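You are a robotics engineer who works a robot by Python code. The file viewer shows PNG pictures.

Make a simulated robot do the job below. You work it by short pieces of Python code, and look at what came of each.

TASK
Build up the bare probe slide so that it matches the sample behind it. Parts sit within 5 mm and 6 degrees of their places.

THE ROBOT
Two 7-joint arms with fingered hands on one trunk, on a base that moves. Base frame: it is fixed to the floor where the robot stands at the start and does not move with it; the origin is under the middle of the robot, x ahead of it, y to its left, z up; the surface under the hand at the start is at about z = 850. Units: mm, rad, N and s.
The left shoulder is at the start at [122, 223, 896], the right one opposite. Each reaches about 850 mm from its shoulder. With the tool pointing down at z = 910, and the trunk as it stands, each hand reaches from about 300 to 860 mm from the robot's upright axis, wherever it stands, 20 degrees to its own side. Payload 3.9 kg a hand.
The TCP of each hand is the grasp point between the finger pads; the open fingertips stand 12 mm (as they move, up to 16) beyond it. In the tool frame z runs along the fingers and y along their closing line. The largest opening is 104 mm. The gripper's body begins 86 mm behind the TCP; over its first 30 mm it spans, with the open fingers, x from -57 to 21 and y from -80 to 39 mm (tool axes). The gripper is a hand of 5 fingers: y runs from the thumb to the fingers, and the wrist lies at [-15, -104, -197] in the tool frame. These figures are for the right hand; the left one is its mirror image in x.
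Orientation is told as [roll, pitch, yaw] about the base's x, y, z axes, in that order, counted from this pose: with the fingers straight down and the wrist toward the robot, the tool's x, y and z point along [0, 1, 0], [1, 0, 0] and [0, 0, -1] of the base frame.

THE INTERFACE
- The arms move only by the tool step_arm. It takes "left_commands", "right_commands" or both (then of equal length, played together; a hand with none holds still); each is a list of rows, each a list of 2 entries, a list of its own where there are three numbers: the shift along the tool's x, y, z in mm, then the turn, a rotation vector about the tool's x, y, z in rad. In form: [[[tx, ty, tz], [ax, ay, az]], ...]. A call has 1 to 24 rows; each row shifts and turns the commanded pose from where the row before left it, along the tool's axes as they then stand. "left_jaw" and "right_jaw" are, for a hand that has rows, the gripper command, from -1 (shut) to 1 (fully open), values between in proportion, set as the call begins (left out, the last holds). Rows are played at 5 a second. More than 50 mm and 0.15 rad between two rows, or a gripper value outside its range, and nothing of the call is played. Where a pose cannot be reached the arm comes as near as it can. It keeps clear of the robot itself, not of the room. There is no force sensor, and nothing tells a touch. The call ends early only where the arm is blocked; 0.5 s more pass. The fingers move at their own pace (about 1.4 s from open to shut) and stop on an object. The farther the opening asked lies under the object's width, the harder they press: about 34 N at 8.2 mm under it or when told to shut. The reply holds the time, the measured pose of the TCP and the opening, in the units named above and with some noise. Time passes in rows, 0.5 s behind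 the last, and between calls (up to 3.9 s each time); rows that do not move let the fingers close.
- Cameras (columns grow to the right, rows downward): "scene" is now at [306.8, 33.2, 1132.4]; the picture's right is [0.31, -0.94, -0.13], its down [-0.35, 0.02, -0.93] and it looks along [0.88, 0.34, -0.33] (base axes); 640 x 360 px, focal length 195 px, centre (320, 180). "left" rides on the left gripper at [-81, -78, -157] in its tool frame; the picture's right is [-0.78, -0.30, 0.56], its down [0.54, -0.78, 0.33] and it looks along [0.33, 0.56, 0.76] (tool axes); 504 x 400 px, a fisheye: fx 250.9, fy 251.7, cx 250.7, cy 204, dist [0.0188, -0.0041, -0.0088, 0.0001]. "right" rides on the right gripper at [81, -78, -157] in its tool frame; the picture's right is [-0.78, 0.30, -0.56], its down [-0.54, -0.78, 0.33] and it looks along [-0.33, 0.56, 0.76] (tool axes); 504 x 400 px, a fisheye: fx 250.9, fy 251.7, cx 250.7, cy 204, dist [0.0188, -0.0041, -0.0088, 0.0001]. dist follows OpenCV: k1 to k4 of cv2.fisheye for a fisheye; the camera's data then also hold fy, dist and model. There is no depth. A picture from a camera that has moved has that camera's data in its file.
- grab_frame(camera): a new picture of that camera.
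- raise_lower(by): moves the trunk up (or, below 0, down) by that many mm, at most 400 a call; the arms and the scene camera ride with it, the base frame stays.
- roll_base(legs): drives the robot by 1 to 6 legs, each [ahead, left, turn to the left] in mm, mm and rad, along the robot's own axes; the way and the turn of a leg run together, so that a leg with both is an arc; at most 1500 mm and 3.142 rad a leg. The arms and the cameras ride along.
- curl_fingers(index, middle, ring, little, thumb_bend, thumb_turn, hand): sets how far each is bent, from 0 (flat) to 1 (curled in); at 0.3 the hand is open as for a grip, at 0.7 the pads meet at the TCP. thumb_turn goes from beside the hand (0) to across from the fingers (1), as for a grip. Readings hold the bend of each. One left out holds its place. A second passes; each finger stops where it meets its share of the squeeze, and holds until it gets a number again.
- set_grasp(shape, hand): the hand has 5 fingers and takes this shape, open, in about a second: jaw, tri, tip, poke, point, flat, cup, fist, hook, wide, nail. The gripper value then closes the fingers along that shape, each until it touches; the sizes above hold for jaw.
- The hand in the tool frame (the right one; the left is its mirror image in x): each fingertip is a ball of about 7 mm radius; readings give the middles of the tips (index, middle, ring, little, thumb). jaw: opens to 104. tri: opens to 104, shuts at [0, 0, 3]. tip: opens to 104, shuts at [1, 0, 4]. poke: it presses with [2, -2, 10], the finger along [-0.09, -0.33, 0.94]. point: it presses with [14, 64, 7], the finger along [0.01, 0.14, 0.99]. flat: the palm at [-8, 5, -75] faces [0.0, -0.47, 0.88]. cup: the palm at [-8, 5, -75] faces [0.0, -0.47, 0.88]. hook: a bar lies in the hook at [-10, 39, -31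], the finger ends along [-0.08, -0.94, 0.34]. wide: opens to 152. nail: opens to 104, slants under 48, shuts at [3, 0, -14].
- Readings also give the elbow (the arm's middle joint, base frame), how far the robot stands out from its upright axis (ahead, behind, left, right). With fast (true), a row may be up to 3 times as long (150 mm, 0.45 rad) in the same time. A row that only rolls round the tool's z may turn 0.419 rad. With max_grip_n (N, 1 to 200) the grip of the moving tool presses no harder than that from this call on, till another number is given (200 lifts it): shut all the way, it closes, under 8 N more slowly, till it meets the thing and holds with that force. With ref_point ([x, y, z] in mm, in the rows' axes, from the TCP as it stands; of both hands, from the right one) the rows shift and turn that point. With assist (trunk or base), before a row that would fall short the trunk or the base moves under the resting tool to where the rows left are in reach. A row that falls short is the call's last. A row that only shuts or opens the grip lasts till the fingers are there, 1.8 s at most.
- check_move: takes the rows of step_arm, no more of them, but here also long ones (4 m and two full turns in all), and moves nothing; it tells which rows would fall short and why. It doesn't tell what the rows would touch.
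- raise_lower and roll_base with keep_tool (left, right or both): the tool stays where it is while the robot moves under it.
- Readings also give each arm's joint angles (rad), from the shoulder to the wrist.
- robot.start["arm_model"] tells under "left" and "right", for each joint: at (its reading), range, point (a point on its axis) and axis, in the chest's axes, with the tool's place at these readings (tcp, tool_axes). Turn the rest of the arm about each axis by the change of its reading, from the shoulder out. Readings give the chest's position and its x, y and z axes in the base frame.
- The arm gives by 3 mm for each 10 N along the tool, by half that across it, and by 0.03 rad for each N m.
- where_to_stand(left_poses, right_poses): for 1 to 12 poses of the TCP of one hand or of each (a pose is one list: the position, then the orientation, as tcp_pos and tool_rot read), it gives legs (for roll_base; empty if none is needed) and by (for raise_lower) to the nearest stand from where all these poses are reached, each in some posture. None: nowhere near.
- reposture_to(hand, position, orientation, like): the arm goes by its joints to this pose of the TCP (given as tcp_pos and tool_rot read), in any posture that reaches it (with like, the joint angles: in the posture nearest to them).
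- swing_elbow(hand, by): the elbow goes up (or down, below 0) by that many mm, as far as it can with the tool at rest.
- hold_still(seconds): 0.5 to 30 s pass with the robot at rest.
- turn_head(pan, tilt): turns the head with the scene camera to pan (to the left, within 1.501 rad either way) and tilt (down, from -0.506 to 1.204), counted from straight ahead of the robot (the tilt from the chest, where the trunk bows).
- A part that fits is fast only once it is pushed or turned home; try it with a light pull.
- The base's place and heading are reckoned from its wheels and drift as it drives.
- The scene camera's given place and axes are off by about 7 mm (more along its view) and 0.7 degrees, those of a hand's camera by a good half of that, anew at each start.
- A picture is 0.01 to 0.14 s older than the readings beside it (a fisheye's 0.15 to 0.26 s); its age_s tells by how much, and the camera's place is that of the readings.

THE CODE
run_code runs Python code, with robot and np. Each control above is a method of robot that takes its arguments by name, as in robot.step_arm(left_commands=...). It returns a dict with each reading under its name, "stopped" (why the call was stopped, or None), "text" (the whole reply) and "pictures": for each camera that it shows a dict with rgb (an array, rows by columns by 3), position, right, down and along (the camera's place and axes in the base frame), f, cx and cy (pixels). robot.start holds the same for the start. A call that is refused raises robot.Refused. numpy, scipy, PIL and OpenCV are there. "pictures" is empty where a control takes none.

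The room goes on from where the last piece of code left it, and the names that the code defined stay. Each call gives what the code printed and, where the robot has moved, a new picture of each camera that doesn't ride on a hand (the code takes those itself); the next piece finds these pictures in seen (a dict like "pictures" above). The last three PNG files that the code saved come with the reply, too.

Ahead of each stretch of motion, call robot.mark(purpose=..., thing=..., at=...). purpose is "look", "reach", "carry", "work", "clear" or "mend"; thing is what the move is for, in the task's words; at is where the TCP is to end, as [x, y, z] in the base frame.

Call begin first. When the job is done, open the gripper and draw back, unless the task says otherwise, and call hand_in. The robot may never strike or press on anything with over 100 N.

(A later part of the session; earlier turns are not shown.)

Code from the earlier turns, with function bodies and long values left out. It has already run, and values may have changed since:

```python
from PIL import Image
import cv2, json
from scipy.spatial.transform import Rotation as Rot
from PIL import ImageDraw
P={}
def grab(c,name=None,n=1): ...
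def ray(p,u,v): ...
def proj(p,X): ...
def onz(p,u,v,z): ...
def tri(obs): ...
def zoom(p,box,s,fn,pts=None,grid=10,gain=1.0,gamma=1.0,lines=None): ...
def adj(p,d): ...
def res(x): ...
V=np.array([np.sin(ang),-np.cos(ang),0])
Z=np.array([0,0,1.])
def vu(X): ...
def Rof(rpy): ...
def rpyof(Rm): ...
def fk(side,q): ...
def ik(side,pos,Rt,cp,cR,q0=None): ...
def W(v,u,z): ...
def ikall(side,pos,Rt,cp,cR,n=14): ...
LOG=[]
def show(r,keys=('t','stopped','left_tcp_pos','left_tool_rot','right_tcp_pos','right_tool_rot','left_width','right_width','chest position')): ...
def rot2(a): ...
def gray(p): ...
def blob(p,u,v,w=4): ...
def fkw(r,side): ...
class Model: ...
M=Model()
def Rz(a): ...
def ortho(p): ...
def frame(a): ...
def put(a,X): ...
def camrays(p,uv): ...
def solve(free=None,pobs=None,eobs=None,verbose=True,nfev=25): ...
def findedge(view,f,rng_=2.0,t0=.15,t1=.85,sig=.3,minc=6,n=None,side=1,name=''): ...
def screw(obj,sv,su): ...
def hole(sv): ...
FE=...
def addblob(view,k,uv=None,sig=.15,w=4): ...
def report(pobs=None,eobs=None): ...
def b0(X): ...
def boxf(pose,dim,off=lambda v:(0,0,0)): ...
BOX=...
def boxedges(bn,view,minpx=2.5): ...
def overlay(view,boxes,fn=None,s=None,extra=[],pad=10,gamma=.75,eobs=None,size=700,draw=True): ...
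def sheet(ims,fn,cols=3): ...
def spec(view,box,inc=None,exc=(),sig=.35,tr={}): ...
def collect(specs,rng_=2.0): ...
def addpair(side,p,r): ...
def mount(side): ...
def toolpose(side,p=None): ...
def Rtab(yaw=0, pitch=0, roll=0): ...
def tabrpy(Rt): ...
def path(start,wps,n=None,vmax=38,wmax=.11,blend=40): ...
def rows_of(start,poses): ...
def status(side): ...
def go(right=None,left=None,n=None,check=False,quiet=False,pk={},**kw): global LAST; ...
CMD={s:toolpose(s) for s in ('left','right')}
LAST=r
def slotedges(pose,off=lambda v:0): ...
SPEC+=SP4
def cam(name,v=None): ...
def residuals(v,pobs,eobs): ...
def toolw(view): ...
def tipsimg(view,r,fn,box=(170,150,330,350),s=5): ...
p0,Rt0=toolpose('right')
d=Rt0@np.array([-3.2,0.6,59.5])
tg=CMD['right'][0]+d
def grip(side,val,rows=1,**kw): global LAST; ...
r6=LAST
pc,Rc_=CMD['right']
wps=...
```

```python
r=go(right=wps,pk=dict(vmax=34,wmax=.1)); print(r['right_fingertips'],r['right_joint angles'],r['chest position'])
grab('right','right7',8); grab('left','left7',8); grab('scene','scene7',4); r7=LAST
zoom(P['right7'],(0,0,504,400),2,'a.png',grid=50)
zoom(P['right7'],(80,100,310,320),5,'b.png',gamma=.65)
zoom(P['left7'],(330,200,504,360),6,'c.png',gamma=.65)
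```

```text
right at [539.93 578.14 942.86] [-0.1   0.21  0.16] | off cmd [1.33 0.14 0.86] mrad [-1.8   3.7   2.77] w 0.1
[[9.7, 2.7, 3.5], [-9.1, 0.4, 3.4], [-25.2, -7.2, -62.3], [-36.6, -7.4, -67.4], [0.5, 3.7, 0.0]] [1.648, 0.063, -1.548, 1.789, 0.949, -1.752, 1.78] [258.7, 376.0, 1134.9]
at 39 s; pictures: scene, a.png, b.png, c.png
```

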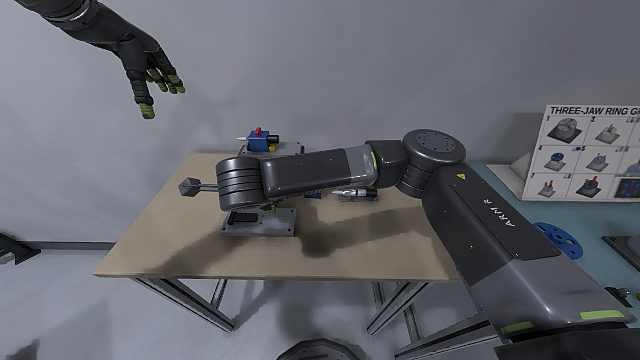

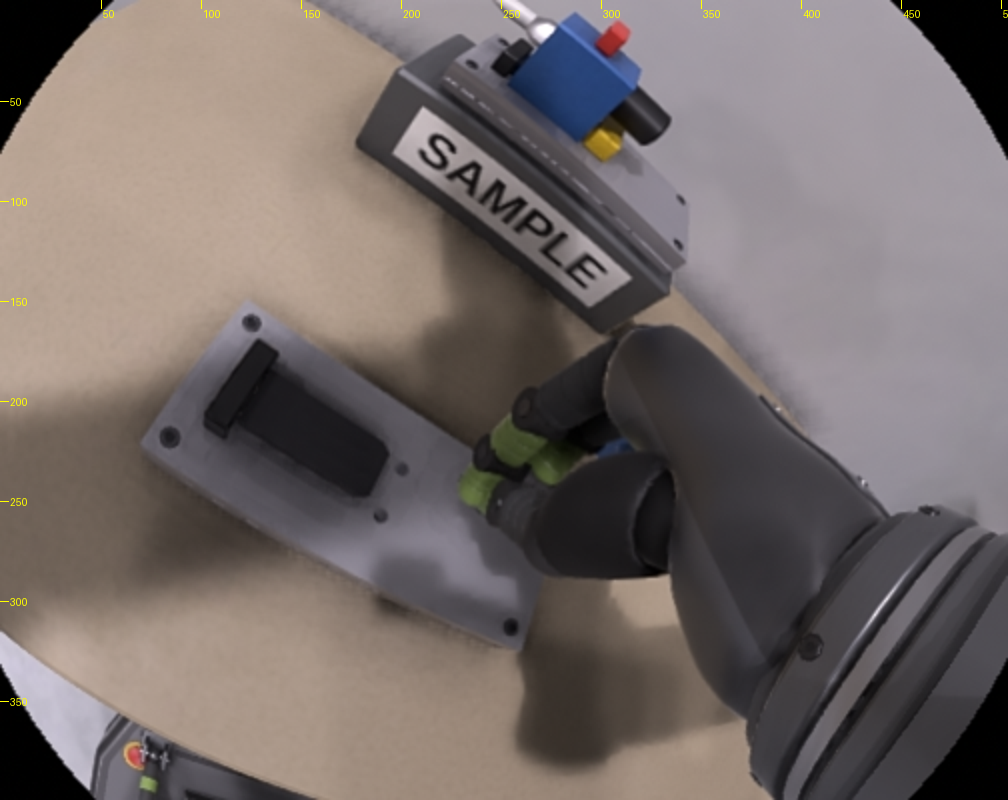

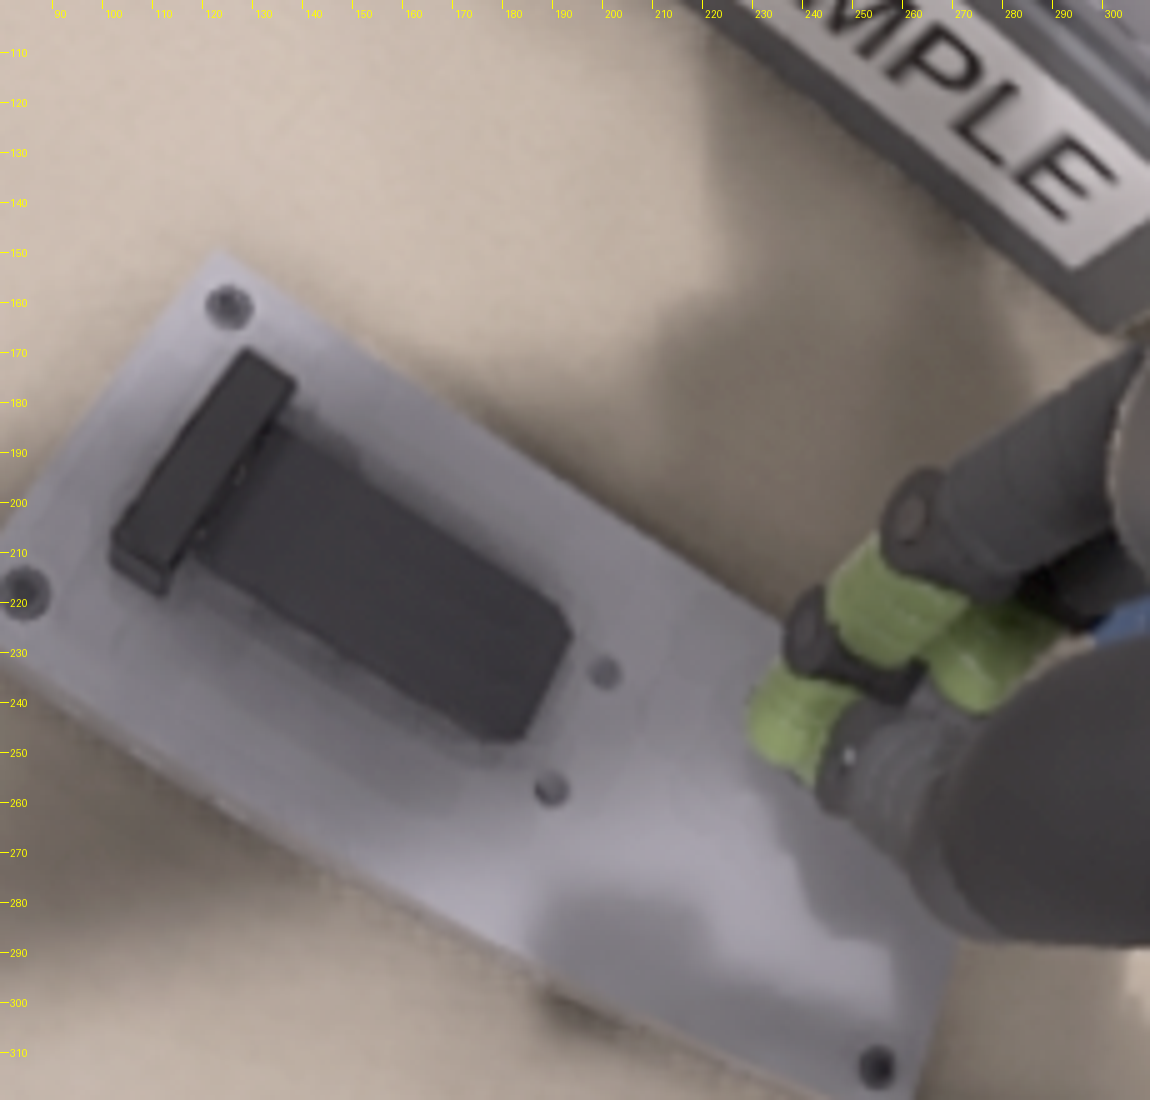

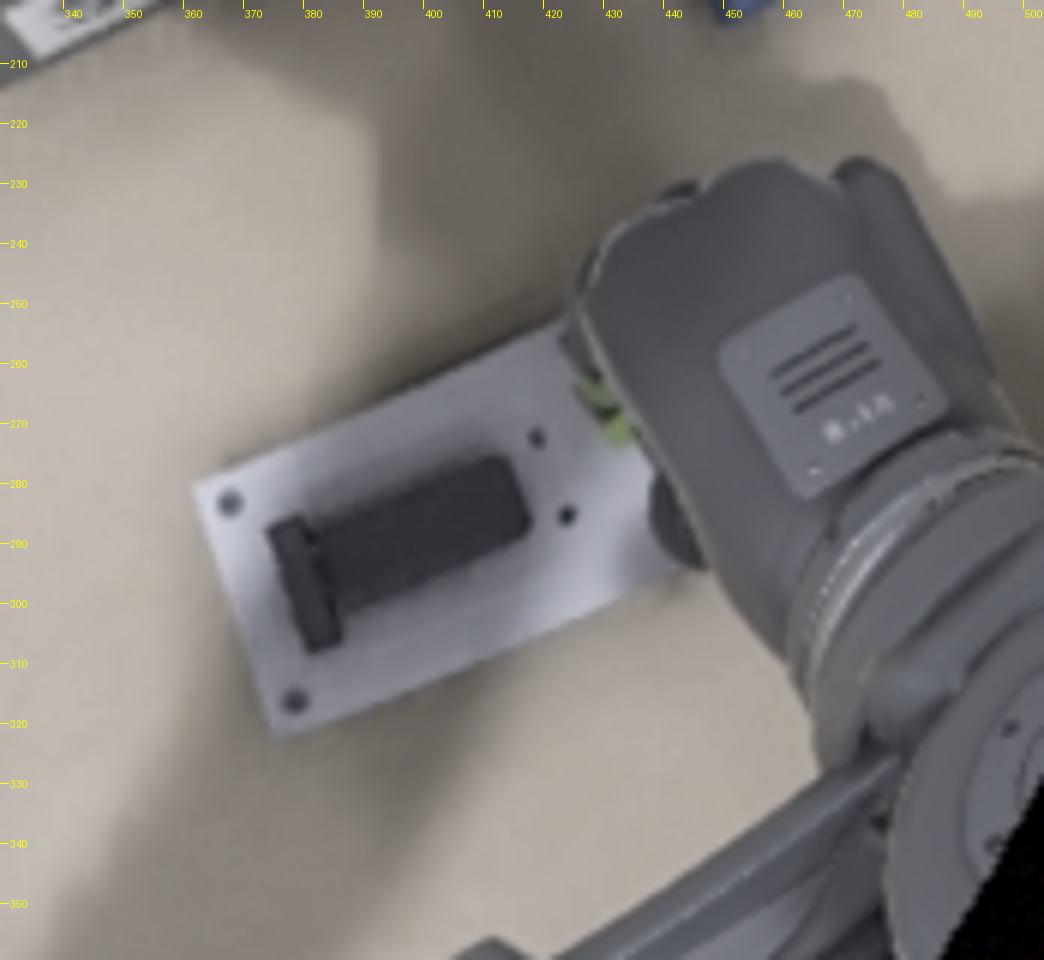

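```python
print(r7['text']); print(r6['text'])
zoom(P['left7'],(380,100,504,250),7,'a.png',gamma=.65)
zoom(P['scene7'],(270,160,400,240),10,'b.png',gamma=.65)
```

```text
t: 26.9
left_tcp_pos: [821.7, 476.7, 1202.1]
left_tool_rot: [-0.002, 0.0, -0.25]
left_width: 103.7
left_shape: jaw
left_bend: [0.3, 0.3, 0.3, 0.3, 0.3, 0.97]
left_fingertips: [[-6.3, 58.4, 3.9], [11.1, 58.4, 3.8], [27.2, 60.3, 0.3], [42.5, 55.9, -19.8], [0.1, -59.5, 1.8]]
left_joint angles: [2.265, 0.833, -1.573, 1.623, 1.553, -1.55, 0.791]
left_elbow: [590.5, 755.5, 1270.7]
right_tcp_pos: [711.3, 344.8, 942.5]
right_tool_rot: [-0.002, 0.001, -0.369]
right_width: 0.1
right_shape: tri
right_bend: [0.71, 0.72, 1.0, 1.0, 0.7, 1.0]
right_fingertips: [[9.7, 2.7, 3.5], [-9.1, 0.4, 3.4], [-25.2, -7.2, -62.3], [-36.6, -7.4, -67.4], [0.5, 3.7, 0.0]]
right_joint angles: [1.648, 0.063, -1.548, 1.789, 0.949, -1.752, 1.78]
right_elbow: [558.1, 68.9, 1136.5]
right joints allow a turn about the tool's z of: [1.571, -3.84]
trunk travel left (down, up): [-248.0, 143.0]
robot x, y, heading: [263.7, 370.8, -0.246]
stands out: [590.0, 393.0, 521.0, 284.0]
chest position: [258.7, 376.0, 1134.9]
chest axes: [[0.9668, -0.2446, -0.0745], [0.2452, 0.9695, -0.0015], [0.0726, -0.0168, 0.9972]]
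head pan, tilt: [-0.098, 0.698]
t: 21.6
left_tcp_pos: [820.0, 475.0, 1204.3]
left_tool_rot: [-0.002, 0.0, -0.25]
left_width: 103.7
left_shape: jaw
left_bend: [0.3, 0.3, 0.3, 0.3, 0.3, 0.97]
left_fingertips: [[-6.3, 58.4, 3.9], [11.1, 58.4, 3.8], [27.2, 60.3, 0.3], [42.5, 55.9, -19.8], [0.1, -59.5, 1.8]]
left_joint angles: [2.271, 0.833, -1.569, 1.623, 1.557, -1.553, 0.789]
left_elbow: [589.6, 754.6, 1267.4]
right_tcp_pos: [790.7, -117.8, 914.7]
right_tool_rot: [0.001, 0.0, 1.017]
right_width: 37.5
right_shape: tri
right_bend: [0.53, 0.54, 0.99, 1.0, 0.55, 1.0]
right_fingertips: [[8.6, 28.5, 4.1], [-9.1, 29.7, 3.1], [-25.3, -7.2, -61.3], [-35.6, -7.8, -66.9], [1.3, -28.2, 2.9]]
right_joint angles: [1.513, 0.578, -1.127, 0.468, 1.826, -1.525, -1.408]
right_elbow: [476.9, -81.6, 1102.7]
right joints allow a turn about the tool's z of: [3.316, 0.0]
trunk travel left (down, up): [-248.0, 143.0]
robot x, y, heading: [263.7, 370.8, -0.246]
stands out: [697.0, 394.0, 519.0, 507.0]
chest position: [259.4, 374.2, 1134.3]
chest axes: [[0.9666, -0.2445, -0.0772], [0.2453, 0.9695, 0.0002], [0.0748, -0.0192, 0.997]]
head pan, tilt: [-0.098, 0.698]
at 39 s; pictures: a.png, b.png
```

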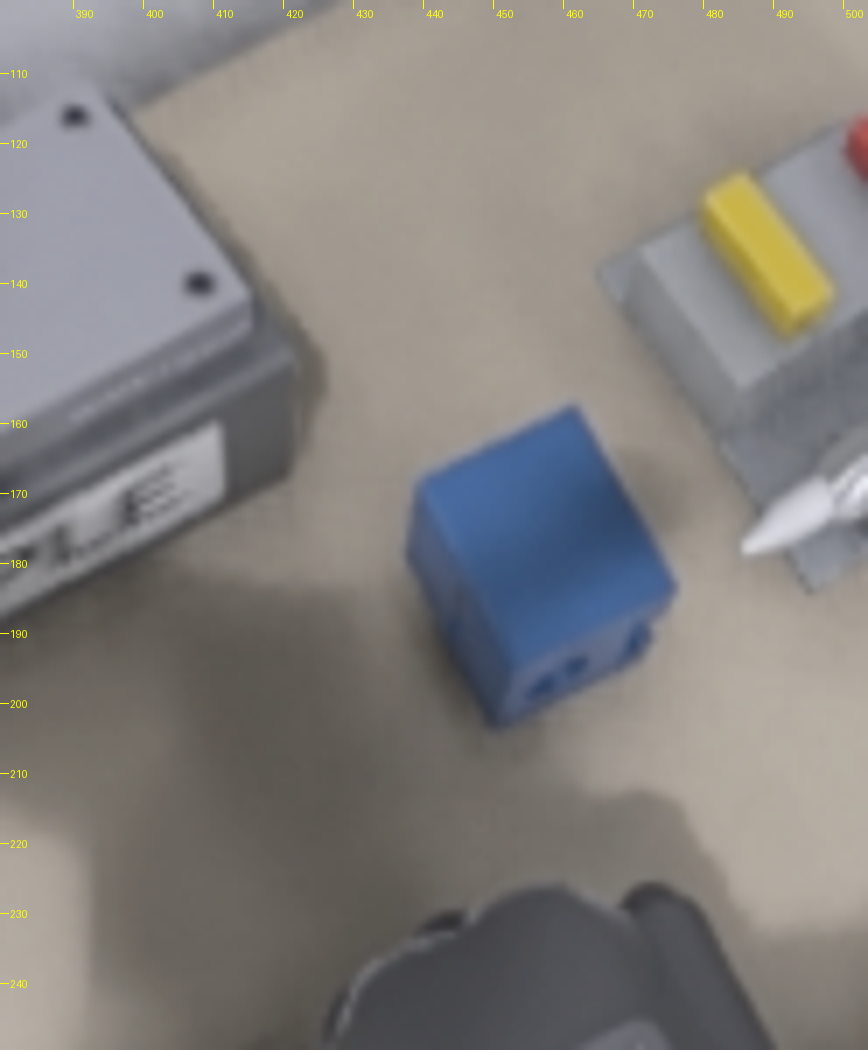

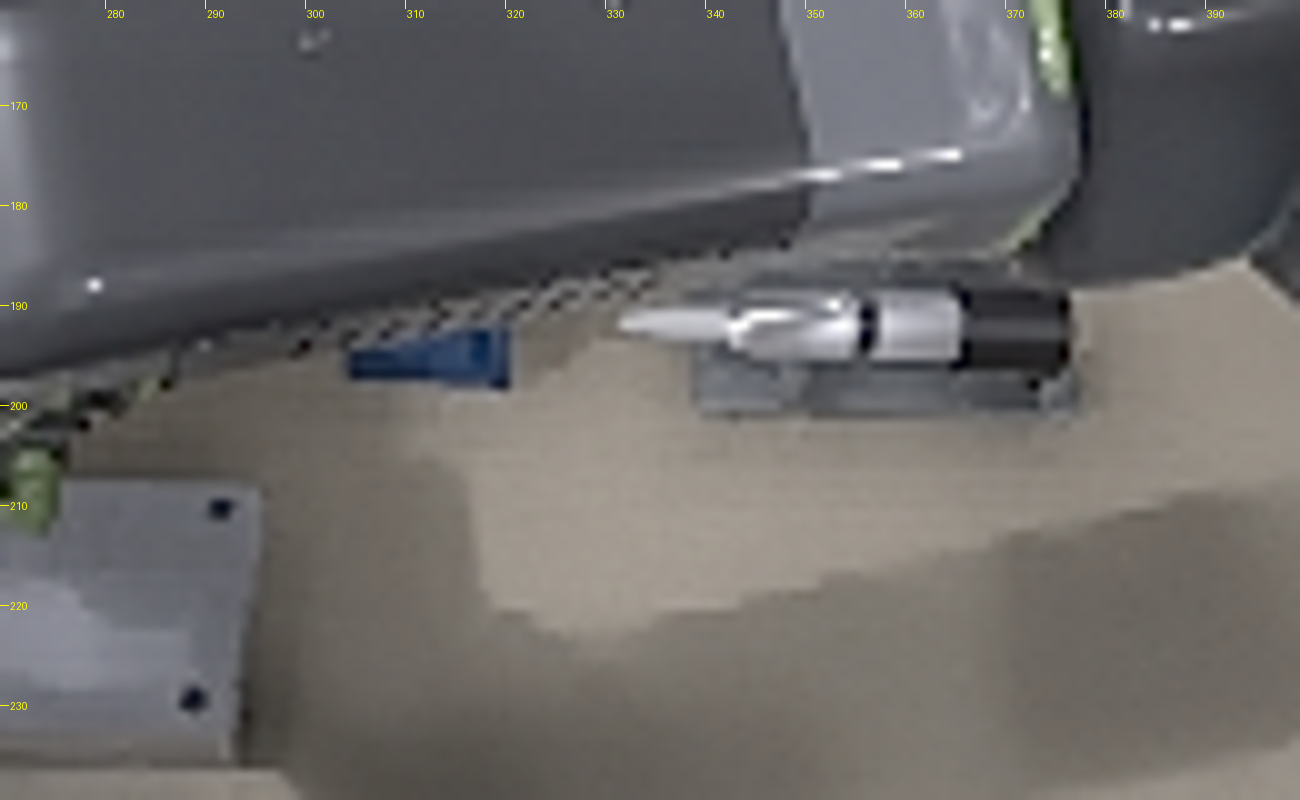

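```python
a=tipsimg('right6',r6,None,box=(180,170,320,330),s=6); b=tipsimg('right7',r7,None,box=(180,170,320,330),s=6)
sheet([a,b],'a.png')
sheet([zoom(P[k],(425,100,504,215),8,None,gamma=.65) for k in ('left4','left7')],'b.png')
zoom(P['right7'],(225,0,350,150),8,'c.png',gamma=.65)
```

```text
at 39 s; pictures: a.png, b.png, c.png
```

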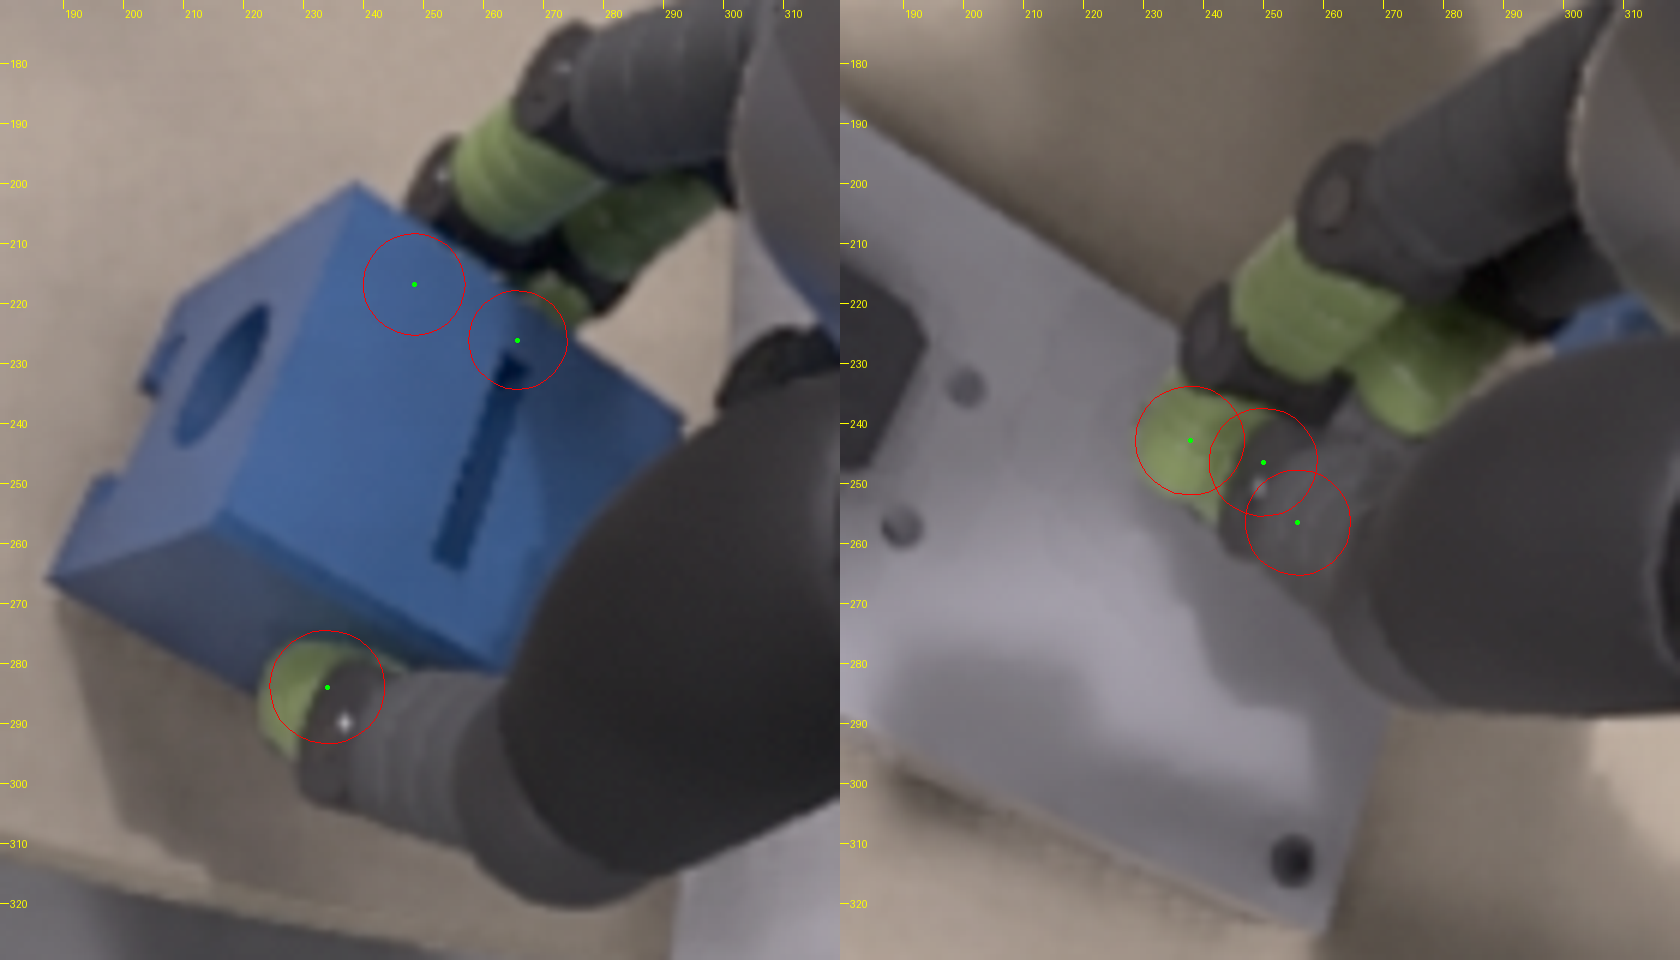

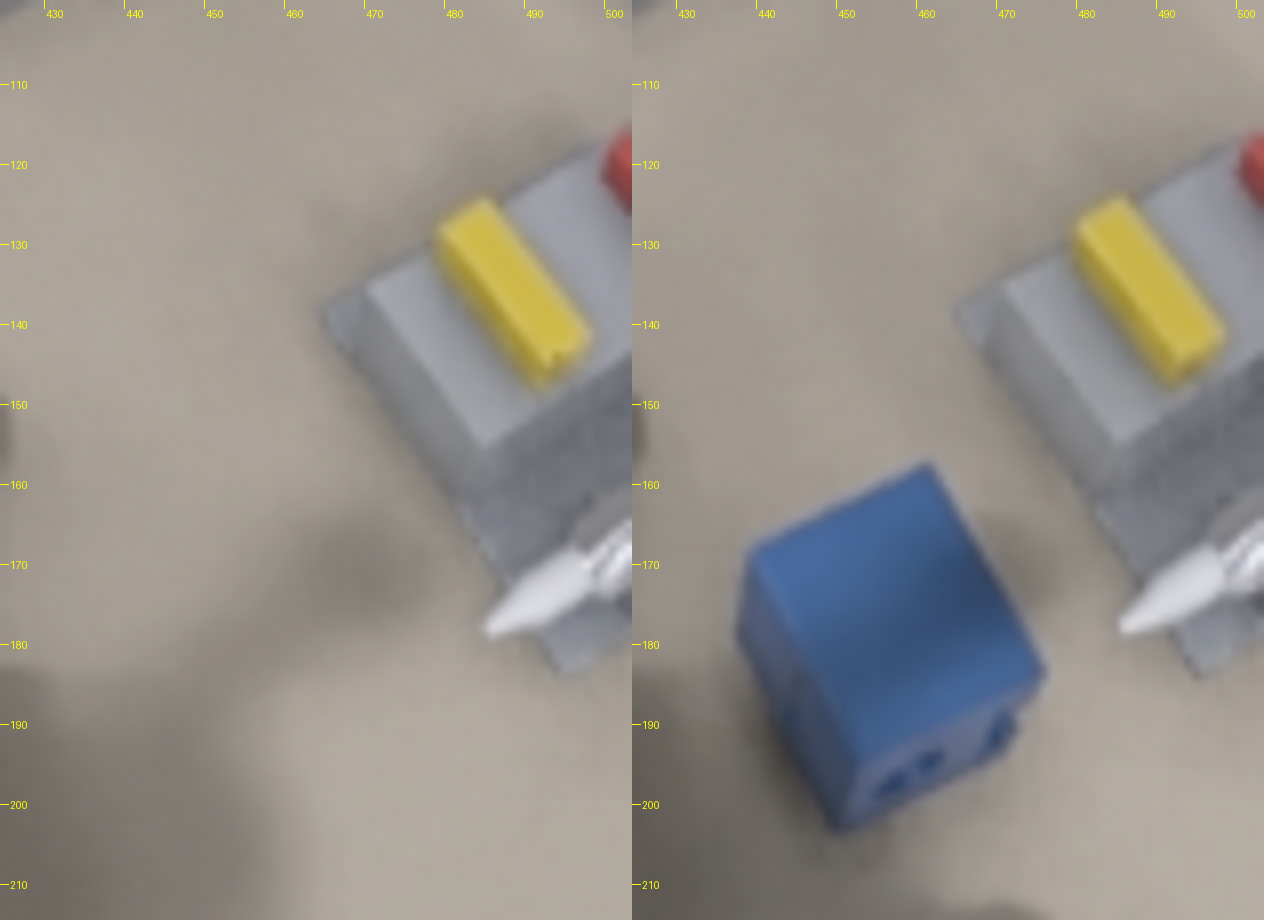

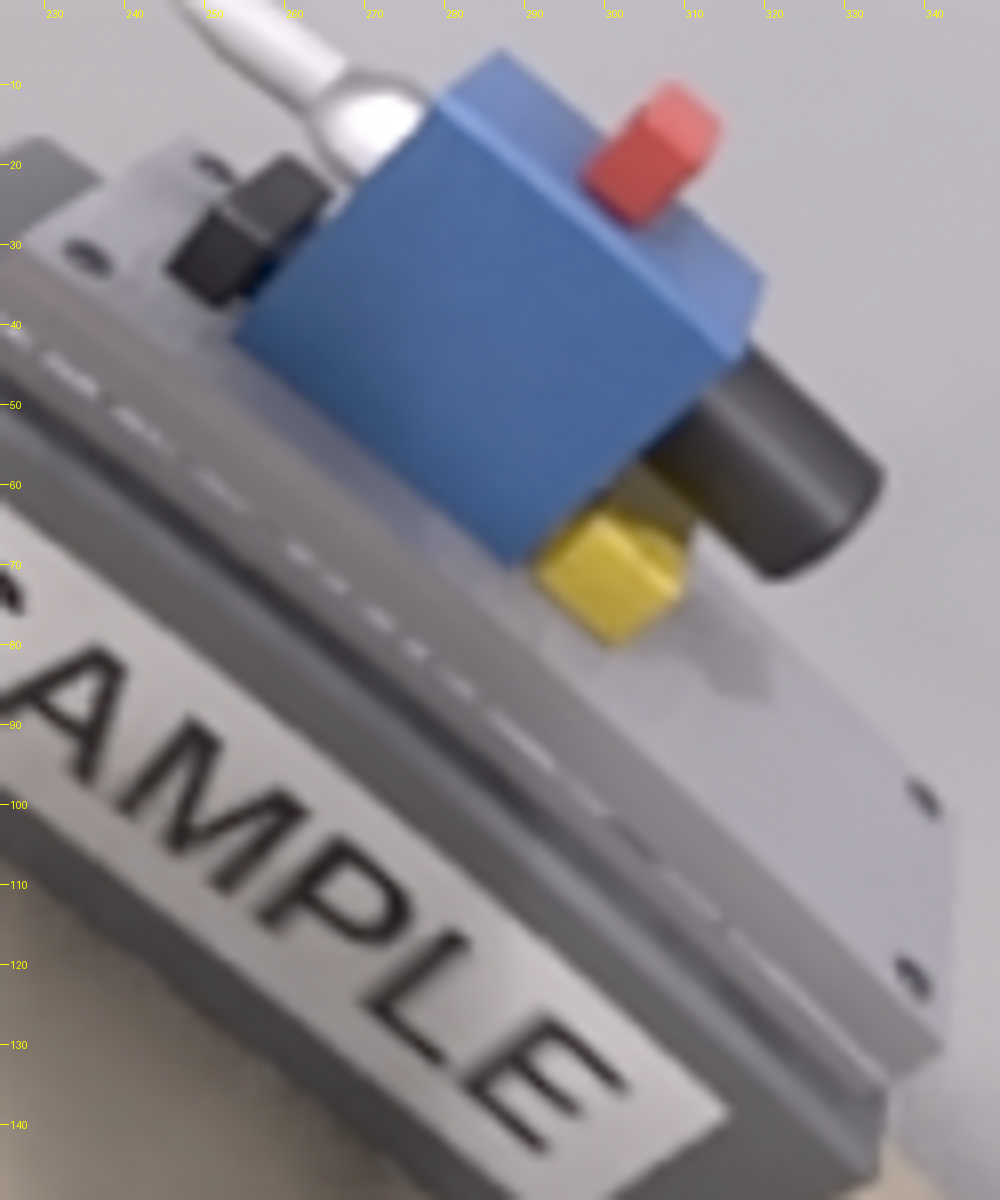

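```python
def intool(view,u,v,x):
    p,Rt=toolw(view); o,d=ray(cam(view),u,v); o=Rt.T@(o-p); d=Rt.T@d; return o+d*(x-o[0])/d[0]
print('open80 PIP,DIP,thumb',intool('right5',277.7,174.5,15),intool('right5',258,188,15),intool('right5',230.5,311.3,7))
print('48 PIP,DIP,thumb',intool('right6',273.5,181,15),intool('right6',253.3,198.5,15),intool('right6',237,290,8))
print('shut PIP,DIP,thumb',intool('right7',261.5,202.5,15),intool('right7',241,226.5,15),intool('right7',249.5,250.5,7))
# carriage on its side: local v up or down, local u along table v, local z along table +u
for vw in ('right5','right6','right7','left7','scene7'): M.add('n_'+vw,np.zeros(6),[1.2,1.2,1.2,2.5,2.5,2.5])
c=cam('left7')
for u,v in [(438.7,168.3),(461.7,157),(476.3,183.7),(453.5,194.5)]: print(vu(onz(c,u,v,924)))
print(vu(onz(c,450.5,204.3,876)),vu(onz(c,437.3,178.7,876)))
```

```text
open80 PIP,DIP,thumb [ 15.    50.52 -33.14] [15.   49.76 -7.67] [  7.   -51.5  -16.45]
48 PIP,DIP,thumb [ 15.    45.46 -29.95] [15.   39.07 -6.22] [  8.   -37.1  -17.16]
shut PIP,DIP,thumb [ 15.    27.74 -22.65] [15.   12.73 -3.09] [  7.    -6.3  -13.73]
[692.89 495.52 924.  ]
[689.57 442.42 924.  ]
[633.6  447.06 924.  ]
[638.02 497.37 924.  ]
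[636.76 496.22 876.  ] [693.89 493.32 876.  ]
at 39 s; pictures: none, as the robot has not moved
```

```python
M.add('cars',[661.6,445.3,900,-1571-65,0,-1571],[10,10,1,200,1,1]); BOX['cars']=boxf('cars','cdim')
def scr(view,keys,sig=.15,w=4):
    for k in keys: addblob(view,k,sig=sig,w=w)
scr('left7',['pNL','pFL','hN','hF','sFR','sNR','sNL'],.2,3)
for k,uv in dict(pFL=(125.3,160.9),pNL=(84.6,218),pNR=(255,313),hF=(200.3,233.8),hN=(190,257.2),sNL=(235.4,31.7),sNR=(338.7,121.7),sFR=(340,99.2)).items():
    M.pobs.append(dict(view='right7',f=FE[k],uv=np.array(uv),sig=.3,name=k))
spec('left7','cars'); spec('left7','yel'); spec('right7','plate',inc=('NT','LT')); spec('right7','plate',inc=('FT',),tr={'FT':(.45,.95)})
spec('right5','car',inc=('FT','FL','NL','LT','NB','RT'),tr={'RT':(.85,.97),'NB':(.3,.9)},sig=.3); spec('right5','slot',sig=.3); spec('right5','yel'); spec('right5','red')
spec('right7','scar',inc=('NB','NL','NR','LT','RT'),tr={'NL':(.7,.95)}); spec('right7','sred'); spec('right7','syel',inc=('NB','NL','NR','RB'),tr={'RB':(.05,.4)})
for rg_ in (3,1.5):
    M.eobs=collect(SPEC,rg_); solve(verbose=rg_<2,nfev=3)
for k in M.v:
    if k.startswith('n_'): print(k,M.v[k])
sheet([overlay('left7',['cars'],size=560),overlay('right5',['car'],size=560),overlay('right7',['scar','sred','syel'],size=560)],'a.png')
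```

```text
m_left [ 1.92 -0.31  0.14 -2.72  0.19  1.78] +- [1.46 1.42 1.53 2.57 2.29 2.47]
m_right [-0.92 -1.01 -0.94 -1.43  2.52 -0.36] +- [1.35 1.22 1.37 1.93 1.95 2.23]
m_scene [ 2.17  1.19 -5.71  9.42  8.57  9.98] +- [2.63 2.83 1.86 4.76 4.32 3.1 ]
base0 [-6.4  -8.12 -6.23] +- [1.27 1.8  2.06]
plate [538.51 612.91 895.72  -2.08] +- [1.11 1.15 1.62 2.72]
samp [779.48 612.73 965.99   0.49] +- [1.05 1.   1.63 2.97]
pdim [31.07 85.94 12.   -5.93  0.88] +- [0.07 0.12 0.11 0.14 0.18]
car [ 779.26  176.51  875.21 1388.02] +- [1.21 1.06 1.66 4.92]
cdim [47.25 56.43 51.63] +- [0.24 0.22 0.4 ]
yel [698.88 356.38 910.32   5.77] +- [ 1.03  1.02  1.63 14.49]
ydim [43.1  17.68 14.63] +- [0.29 0.31 0.32]
red [698.69 296.   910.3   -3.52] +- [ 1.06  1.05  1.66 18.56]
rdim [33.41 11.1  14.61] +- [0.27 0.25 0.31]
rack [697.56 326.49 875.85  -0.56] +- [2.25 1.04 4.23 8.65]
kdim [ 47.99 120.51  32.99] +- [3.98 0.46 3.92]
sloc [34.41 -5.81  0.25  1.39] +- [0.21 0.37 0.34 0.49]
pbox [ 80.96 190.63  16.  ] +- [0.31 0.45 4.  ]
slot [-0.25 14.36  2.38] +- [0.15 0.19 0.1 ]
cars [  661.57   444.02   900.09 -1642.31    -0.01 -1570.98] +- [ 1.32  1.32  0.97 18.67  1.    1.  ]
chi2 254.7 n 542 it 2
n_scene0 [-0.17  0.3   0.01 -0.1  -0.13  0.78]
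n_right3 [ 0.16  0.13 -0.35 -0.4   0.23 -1.87]
n_right0 [-0.46  0.07  0.63  0.62 -0.63 -1.27]
n_right2 [-0.47  0.71  0.41 -2.01 -0.94  1.95]
n_left3 [ 0.26 -0.16 -0.2  -0.41 -0.3   1.57]
n_left0 [-0.32 -0.12 -0.16 -0.75 -0.22 -0.75]
n_right4 [ 0.94 -1.16 -1.8   3.05 -1.46  2.3 ]
n_scene3 [ 0.29 -0.23 -0.14  0.69  0.66 -0.16]
n_right5 [ 0.98 -0.25 -0.06 -0.11  2.87 -0.36]
n_right6 [0. 0. 0. 0. 0. 0.]
n_right7 [-1.36  0.27  0.95 -1.52  0.56 -0.85]
n_left7 [ 0.5   0.21  0.38  0.48  0.56 -0.37]
n_scene7 [0. 0. 0. 0. 0. 0.]
at 39 s; pictures: a.png
```

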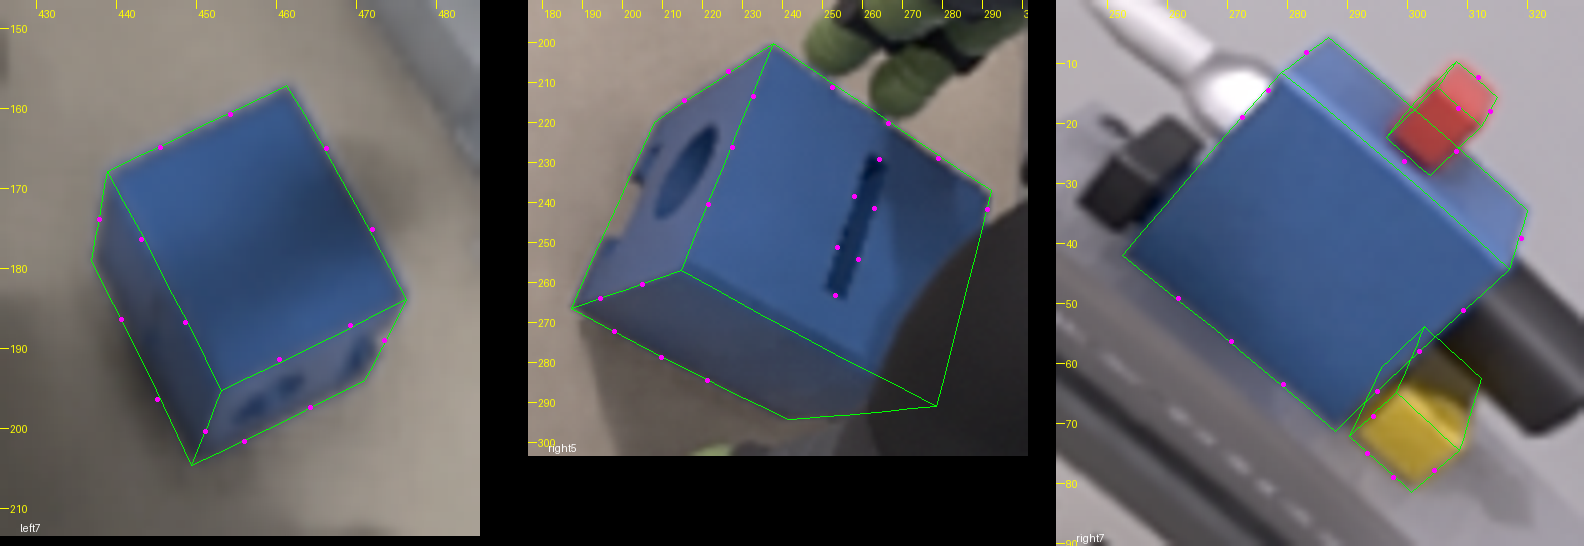

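```python
def onlocal(view,pose,u,v,ax,val):
    o,Rm=frame(M.v[pose] if isinstance(pose,str) else pose); a,d=ray(cam(view),u,v); a=Rm.T@(a-o); d=Rm.T@d; return a+d*(val-a[ax])/d[ax]
def rectify(view,pose,ax,val,r1,r2,s=12,gamma=.65,grid=5,gain=1):
    o,Rm=frame(M.v[pose] if isinstance(pose,str) else pose); a,b=[i for i in range(3) if i!=ax]
    A,B=np.meshgrid(np.arange(r1[0],r1[1],1/s),np.arange(r2[1],r2[0],-1/s)); X=np.zeros(A.shape+(3,)); X[...,a]=A;X[...,b]=B;X[...,ax]=val
    q=proj(cam(view),X.reshape(-1,3)@Rm.T+o).reshape(A.shape+(2,)).astype(np.float32)
    im=cv2.remap(P[view]['rgb'],q[...,0],q[...,1],cv2.INTER_CUBIC); im=Image.fromarray(np.clip(255*(im*gain/255.)**gamma,0,255).astype(np.uint8)); d=ImageDraw.Draw(im)
    for x in range(int(np.ceil(r1[0]/grid))*grid,int(r1[1]),grid):
        for y in range(int(np.ceil(r2[0]/grid))*grid,int(r2[1]),grid):
            X_=(x-r1[0])*s;Y_=(r2[1]-y)*s; d.ellipse([X_-1,Y_-1,X_+1,Y_+1],fill=(255,255,0))
        if x%10==0: d.text(((x-r1[0])*s,0),str(x),fill=(255,255,0))
    for y in range(int(np.ceil(r2[0]/10))*10,int(r2[1]),10): d.text((0,(r2[1]-y)*s-5),str(y),fill=(255,255,0))
    return im
sheet([rectify(v_,'car',1,28.2,(-30,30),(-6,58),9) for v_ in ('right5','scene0','left0')],'a.png')
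sheet([rectify(v_,'plate',2,h,(-42,42),(-20,97),7,gamma=.5) for v_,h in (('right7',10),('left3',10),('right3',10))],'b.png')
```

```text
at 39 s; pictures: a.png, b.png
```

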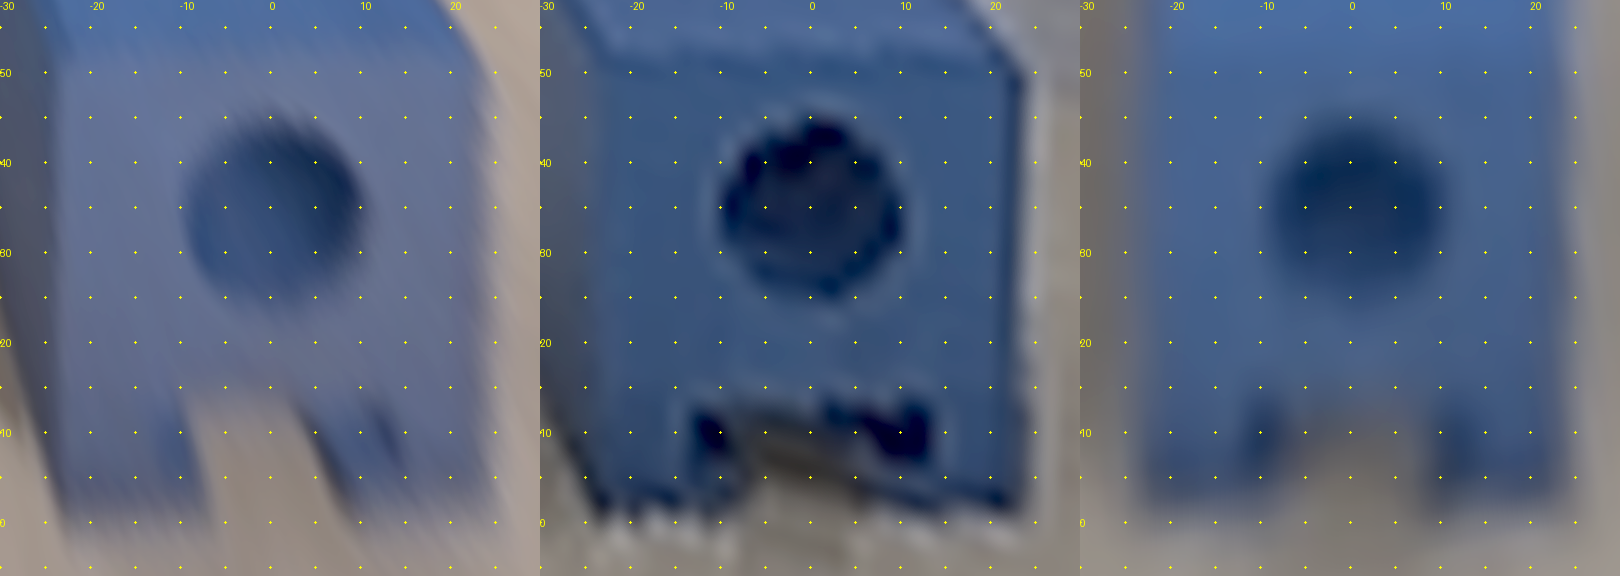

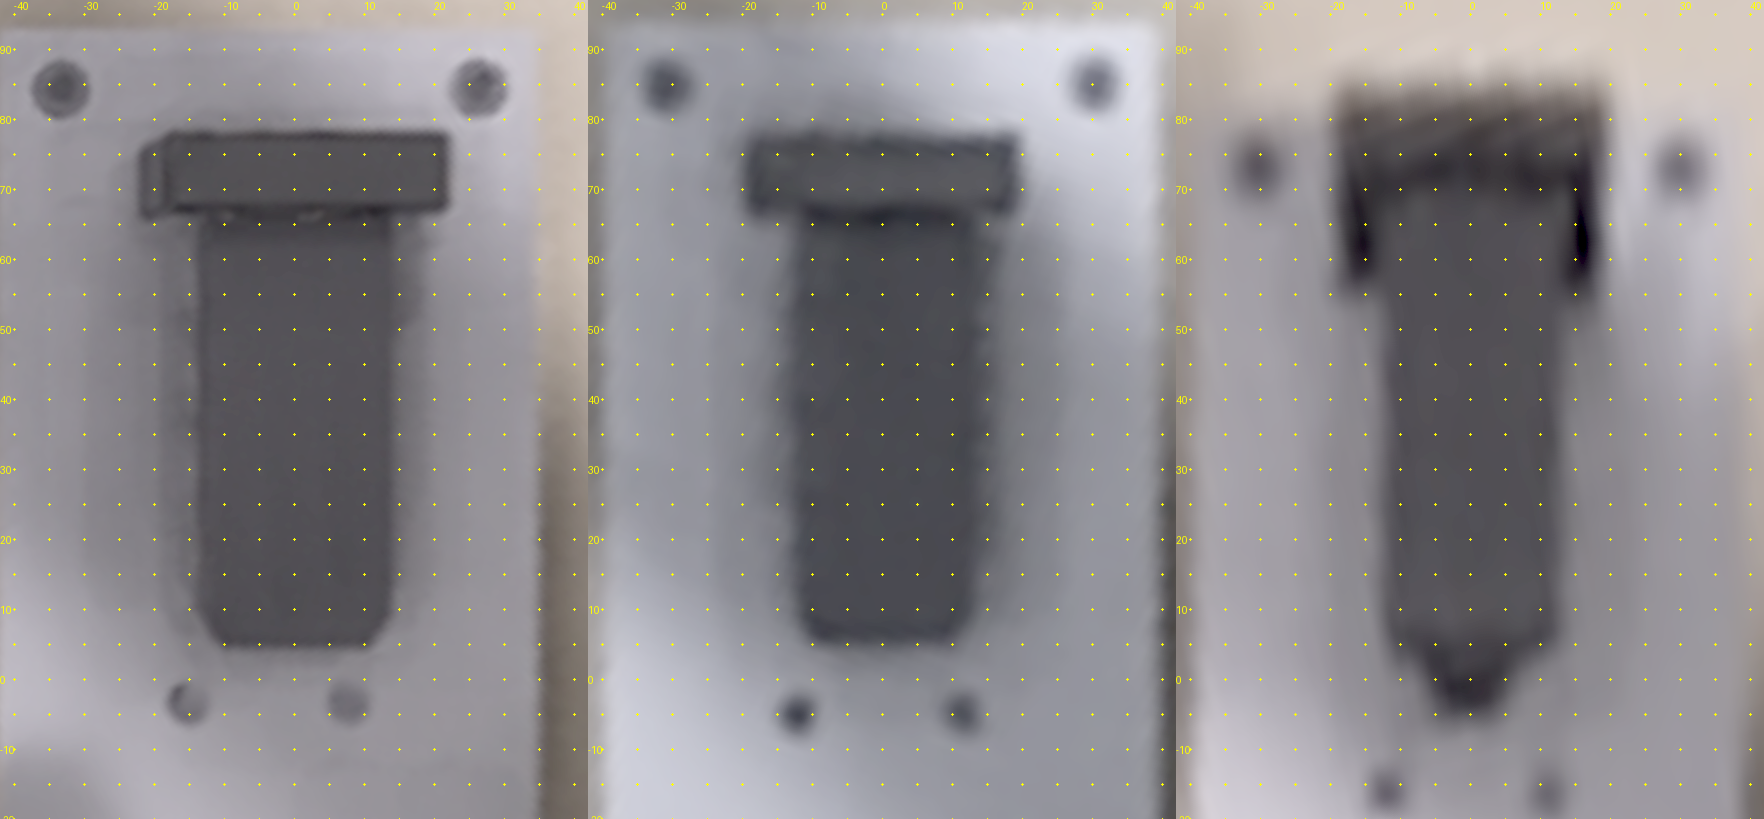

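```python
s2=np.sqrt(.5)
Rcl=np.stack([[-s2,0,s2],[0,1,0],[-s2,0,-s2]],1)   # tool axes in carriage axes
print(np.linalg.det(Rcl))
tips_c=np.array([11.5,0,21.5]); pcl=tips_c-Rcl[:,2]*3.5
def leftpose(a):
    o,Rm=frame(np.array(a,float)); return o+Rm@pcl,Rm@Rcl
Gi=leftpose(M.v['cars']); Gf=leftpose([538.5,612.9-43,895.7,-3141.6])
print(vu(Gi[0]),tabrpy(Gi[1]),vu(Gf[0]),tabrpy(Gf[1]),np.degrees(Rot.from_matrix(Gi[1].T@Gf[1]).magnitude()))
cR=np.array(LAST['chest axes']).T; cp=np.array(LAST['chest position'])
for g in (Gi,Gf):
    q,e,mg,el=ik('left',g[0],g[1],cp,cR,LAST['left_joint angles']); print(q,round(e,1),round(mg,2),vu(el),'wrist',vu(g[0]+g[1]@[15,-104,-197]),'cam',vu(g[0]+g[1]@[-81,-78,-157]))
park=(W(515,345,955),Rtab(30))
q,e,mg,el=ik('right',*park,cp,cR,LAST['right_joint angles']); print(q,round(e,1),round(mg,2),vu(el))
preL=(Gi[0]-Gi[1][:,2]*62,Gi[1])
wl=[(W(620,620,1090),Rtab(0,0,-25)),preL]
go(right=[(W(530,540,965),Rtab(4)),park],left=wl,check=True)
```

```text
1.0
[663.28 467.94 914.06] [-45.01   0.    -4.1 ] [524.53 569.9  919.67] [ 45.   0. -90.] 117.66985257385383
[ 1.2   0.52 -1.23  1.61  1.12 -0.73  1.12] 0.0 0.9 [ 365.04  846.49 1012.71] wrist [ 570.26  624.92 1042.72] cam [ 589.32  527.14 1082.34]
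[ 1.12  0.95 -1.23  2.33  0.87 -0.81 -0.51] 0.0 0.18 [ 264.69  945.58 1035.75] wrist [ 395.83  673.9  1069.58] cam [356.23 647.9  973.41]
[ 1.6   1.02 -1.44  2.39  1.08 -1.29  1.02] 0.0 0.12 [ 387.41  -18.82 1127.  ]
11 rows every row is in reach
left fingertips at the last pose, as now bent (base frame): [[855.0, 209.0, 961.0], [861.0, 219.0, 948.0], [868.0, 232.0, 939.0], [876.0, 255.0, 941.0], [751.0, 263.0, 957.0]]
right fingertips at the last pose, as now bent (base frame): [[607.0, 146.0, 953.0], [607.0, 128.0, 953.0], [604.0, 111.0, 1021.0], [604.0, 100.0, 1026.0], [609.0, 138.0, 956.0]]
at 42 s; pictures: scene
```

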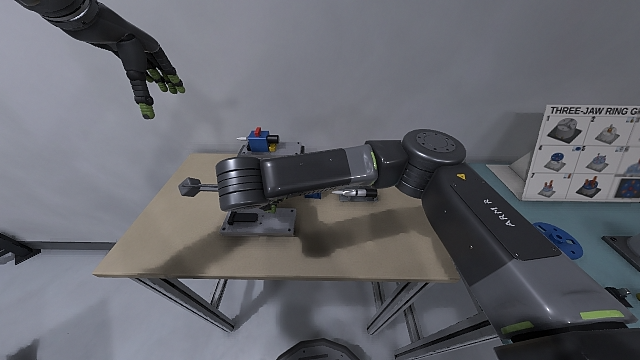

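```python
robot.mark(purpose='mend',thing='blue carriage',at=[float(a) for a in Gi[0]])
LAST=robot.set_grasp(shape='tri',hand='left')
r=go(right=[(W(530,540,965),Rtab(4)),park],left=wl,n=13,left_jaw=0.5,right_jaw=0.46); r8=r
print(r['t'],r['left_fingertips'],r['left_joint angles'],r['right_joint angles'])
grab('left','left8',8); grab('right','right8',8)
for vw in ('left8','right8'): M.add('n_'+vw,np.zeros(6),[1.2,1.2,1.2,2.5,2.5,2.5])
sheet([zoom(P[k],(0,0,504,400),2,None,grid=50,gamma=.8) for k in ('left8','right8')],'a.png')
sheet([overlay('left8',['cars'],size=700,pad=25),overlay('right8',['cars'],size=700,pad=25)],'b.png')
```

```text
right at [514.69 345.3  956.47] [-0.02 -0.1  29.94] | off cmd [-0.31  0.3   1.47] mrad [ 0.49 -1.64 -0.99] w 78.3
left at [663.1  512.91 959.56] [-44.86   0.01  -4.01] | off cmd [-3.32  1.24  1.67] mrad [2.66 0.02 1.52] w 80.1
47.3 [[-9.2, 46.0, 4.1], [9.3, 46.4, 3.1], [25.6, -6.9, -55.4], [36.7, -7.7, -62.5], [-0.3, -47.2, 3.7]] [1.56, 0.677, -1.581, 1.665, 1.421, -0.543, 1.121] [1.648, 1.025, -1.477, 2.403, 1.089, -1.281, 1.045]
at 47 s; pictures: scene, b.png
```

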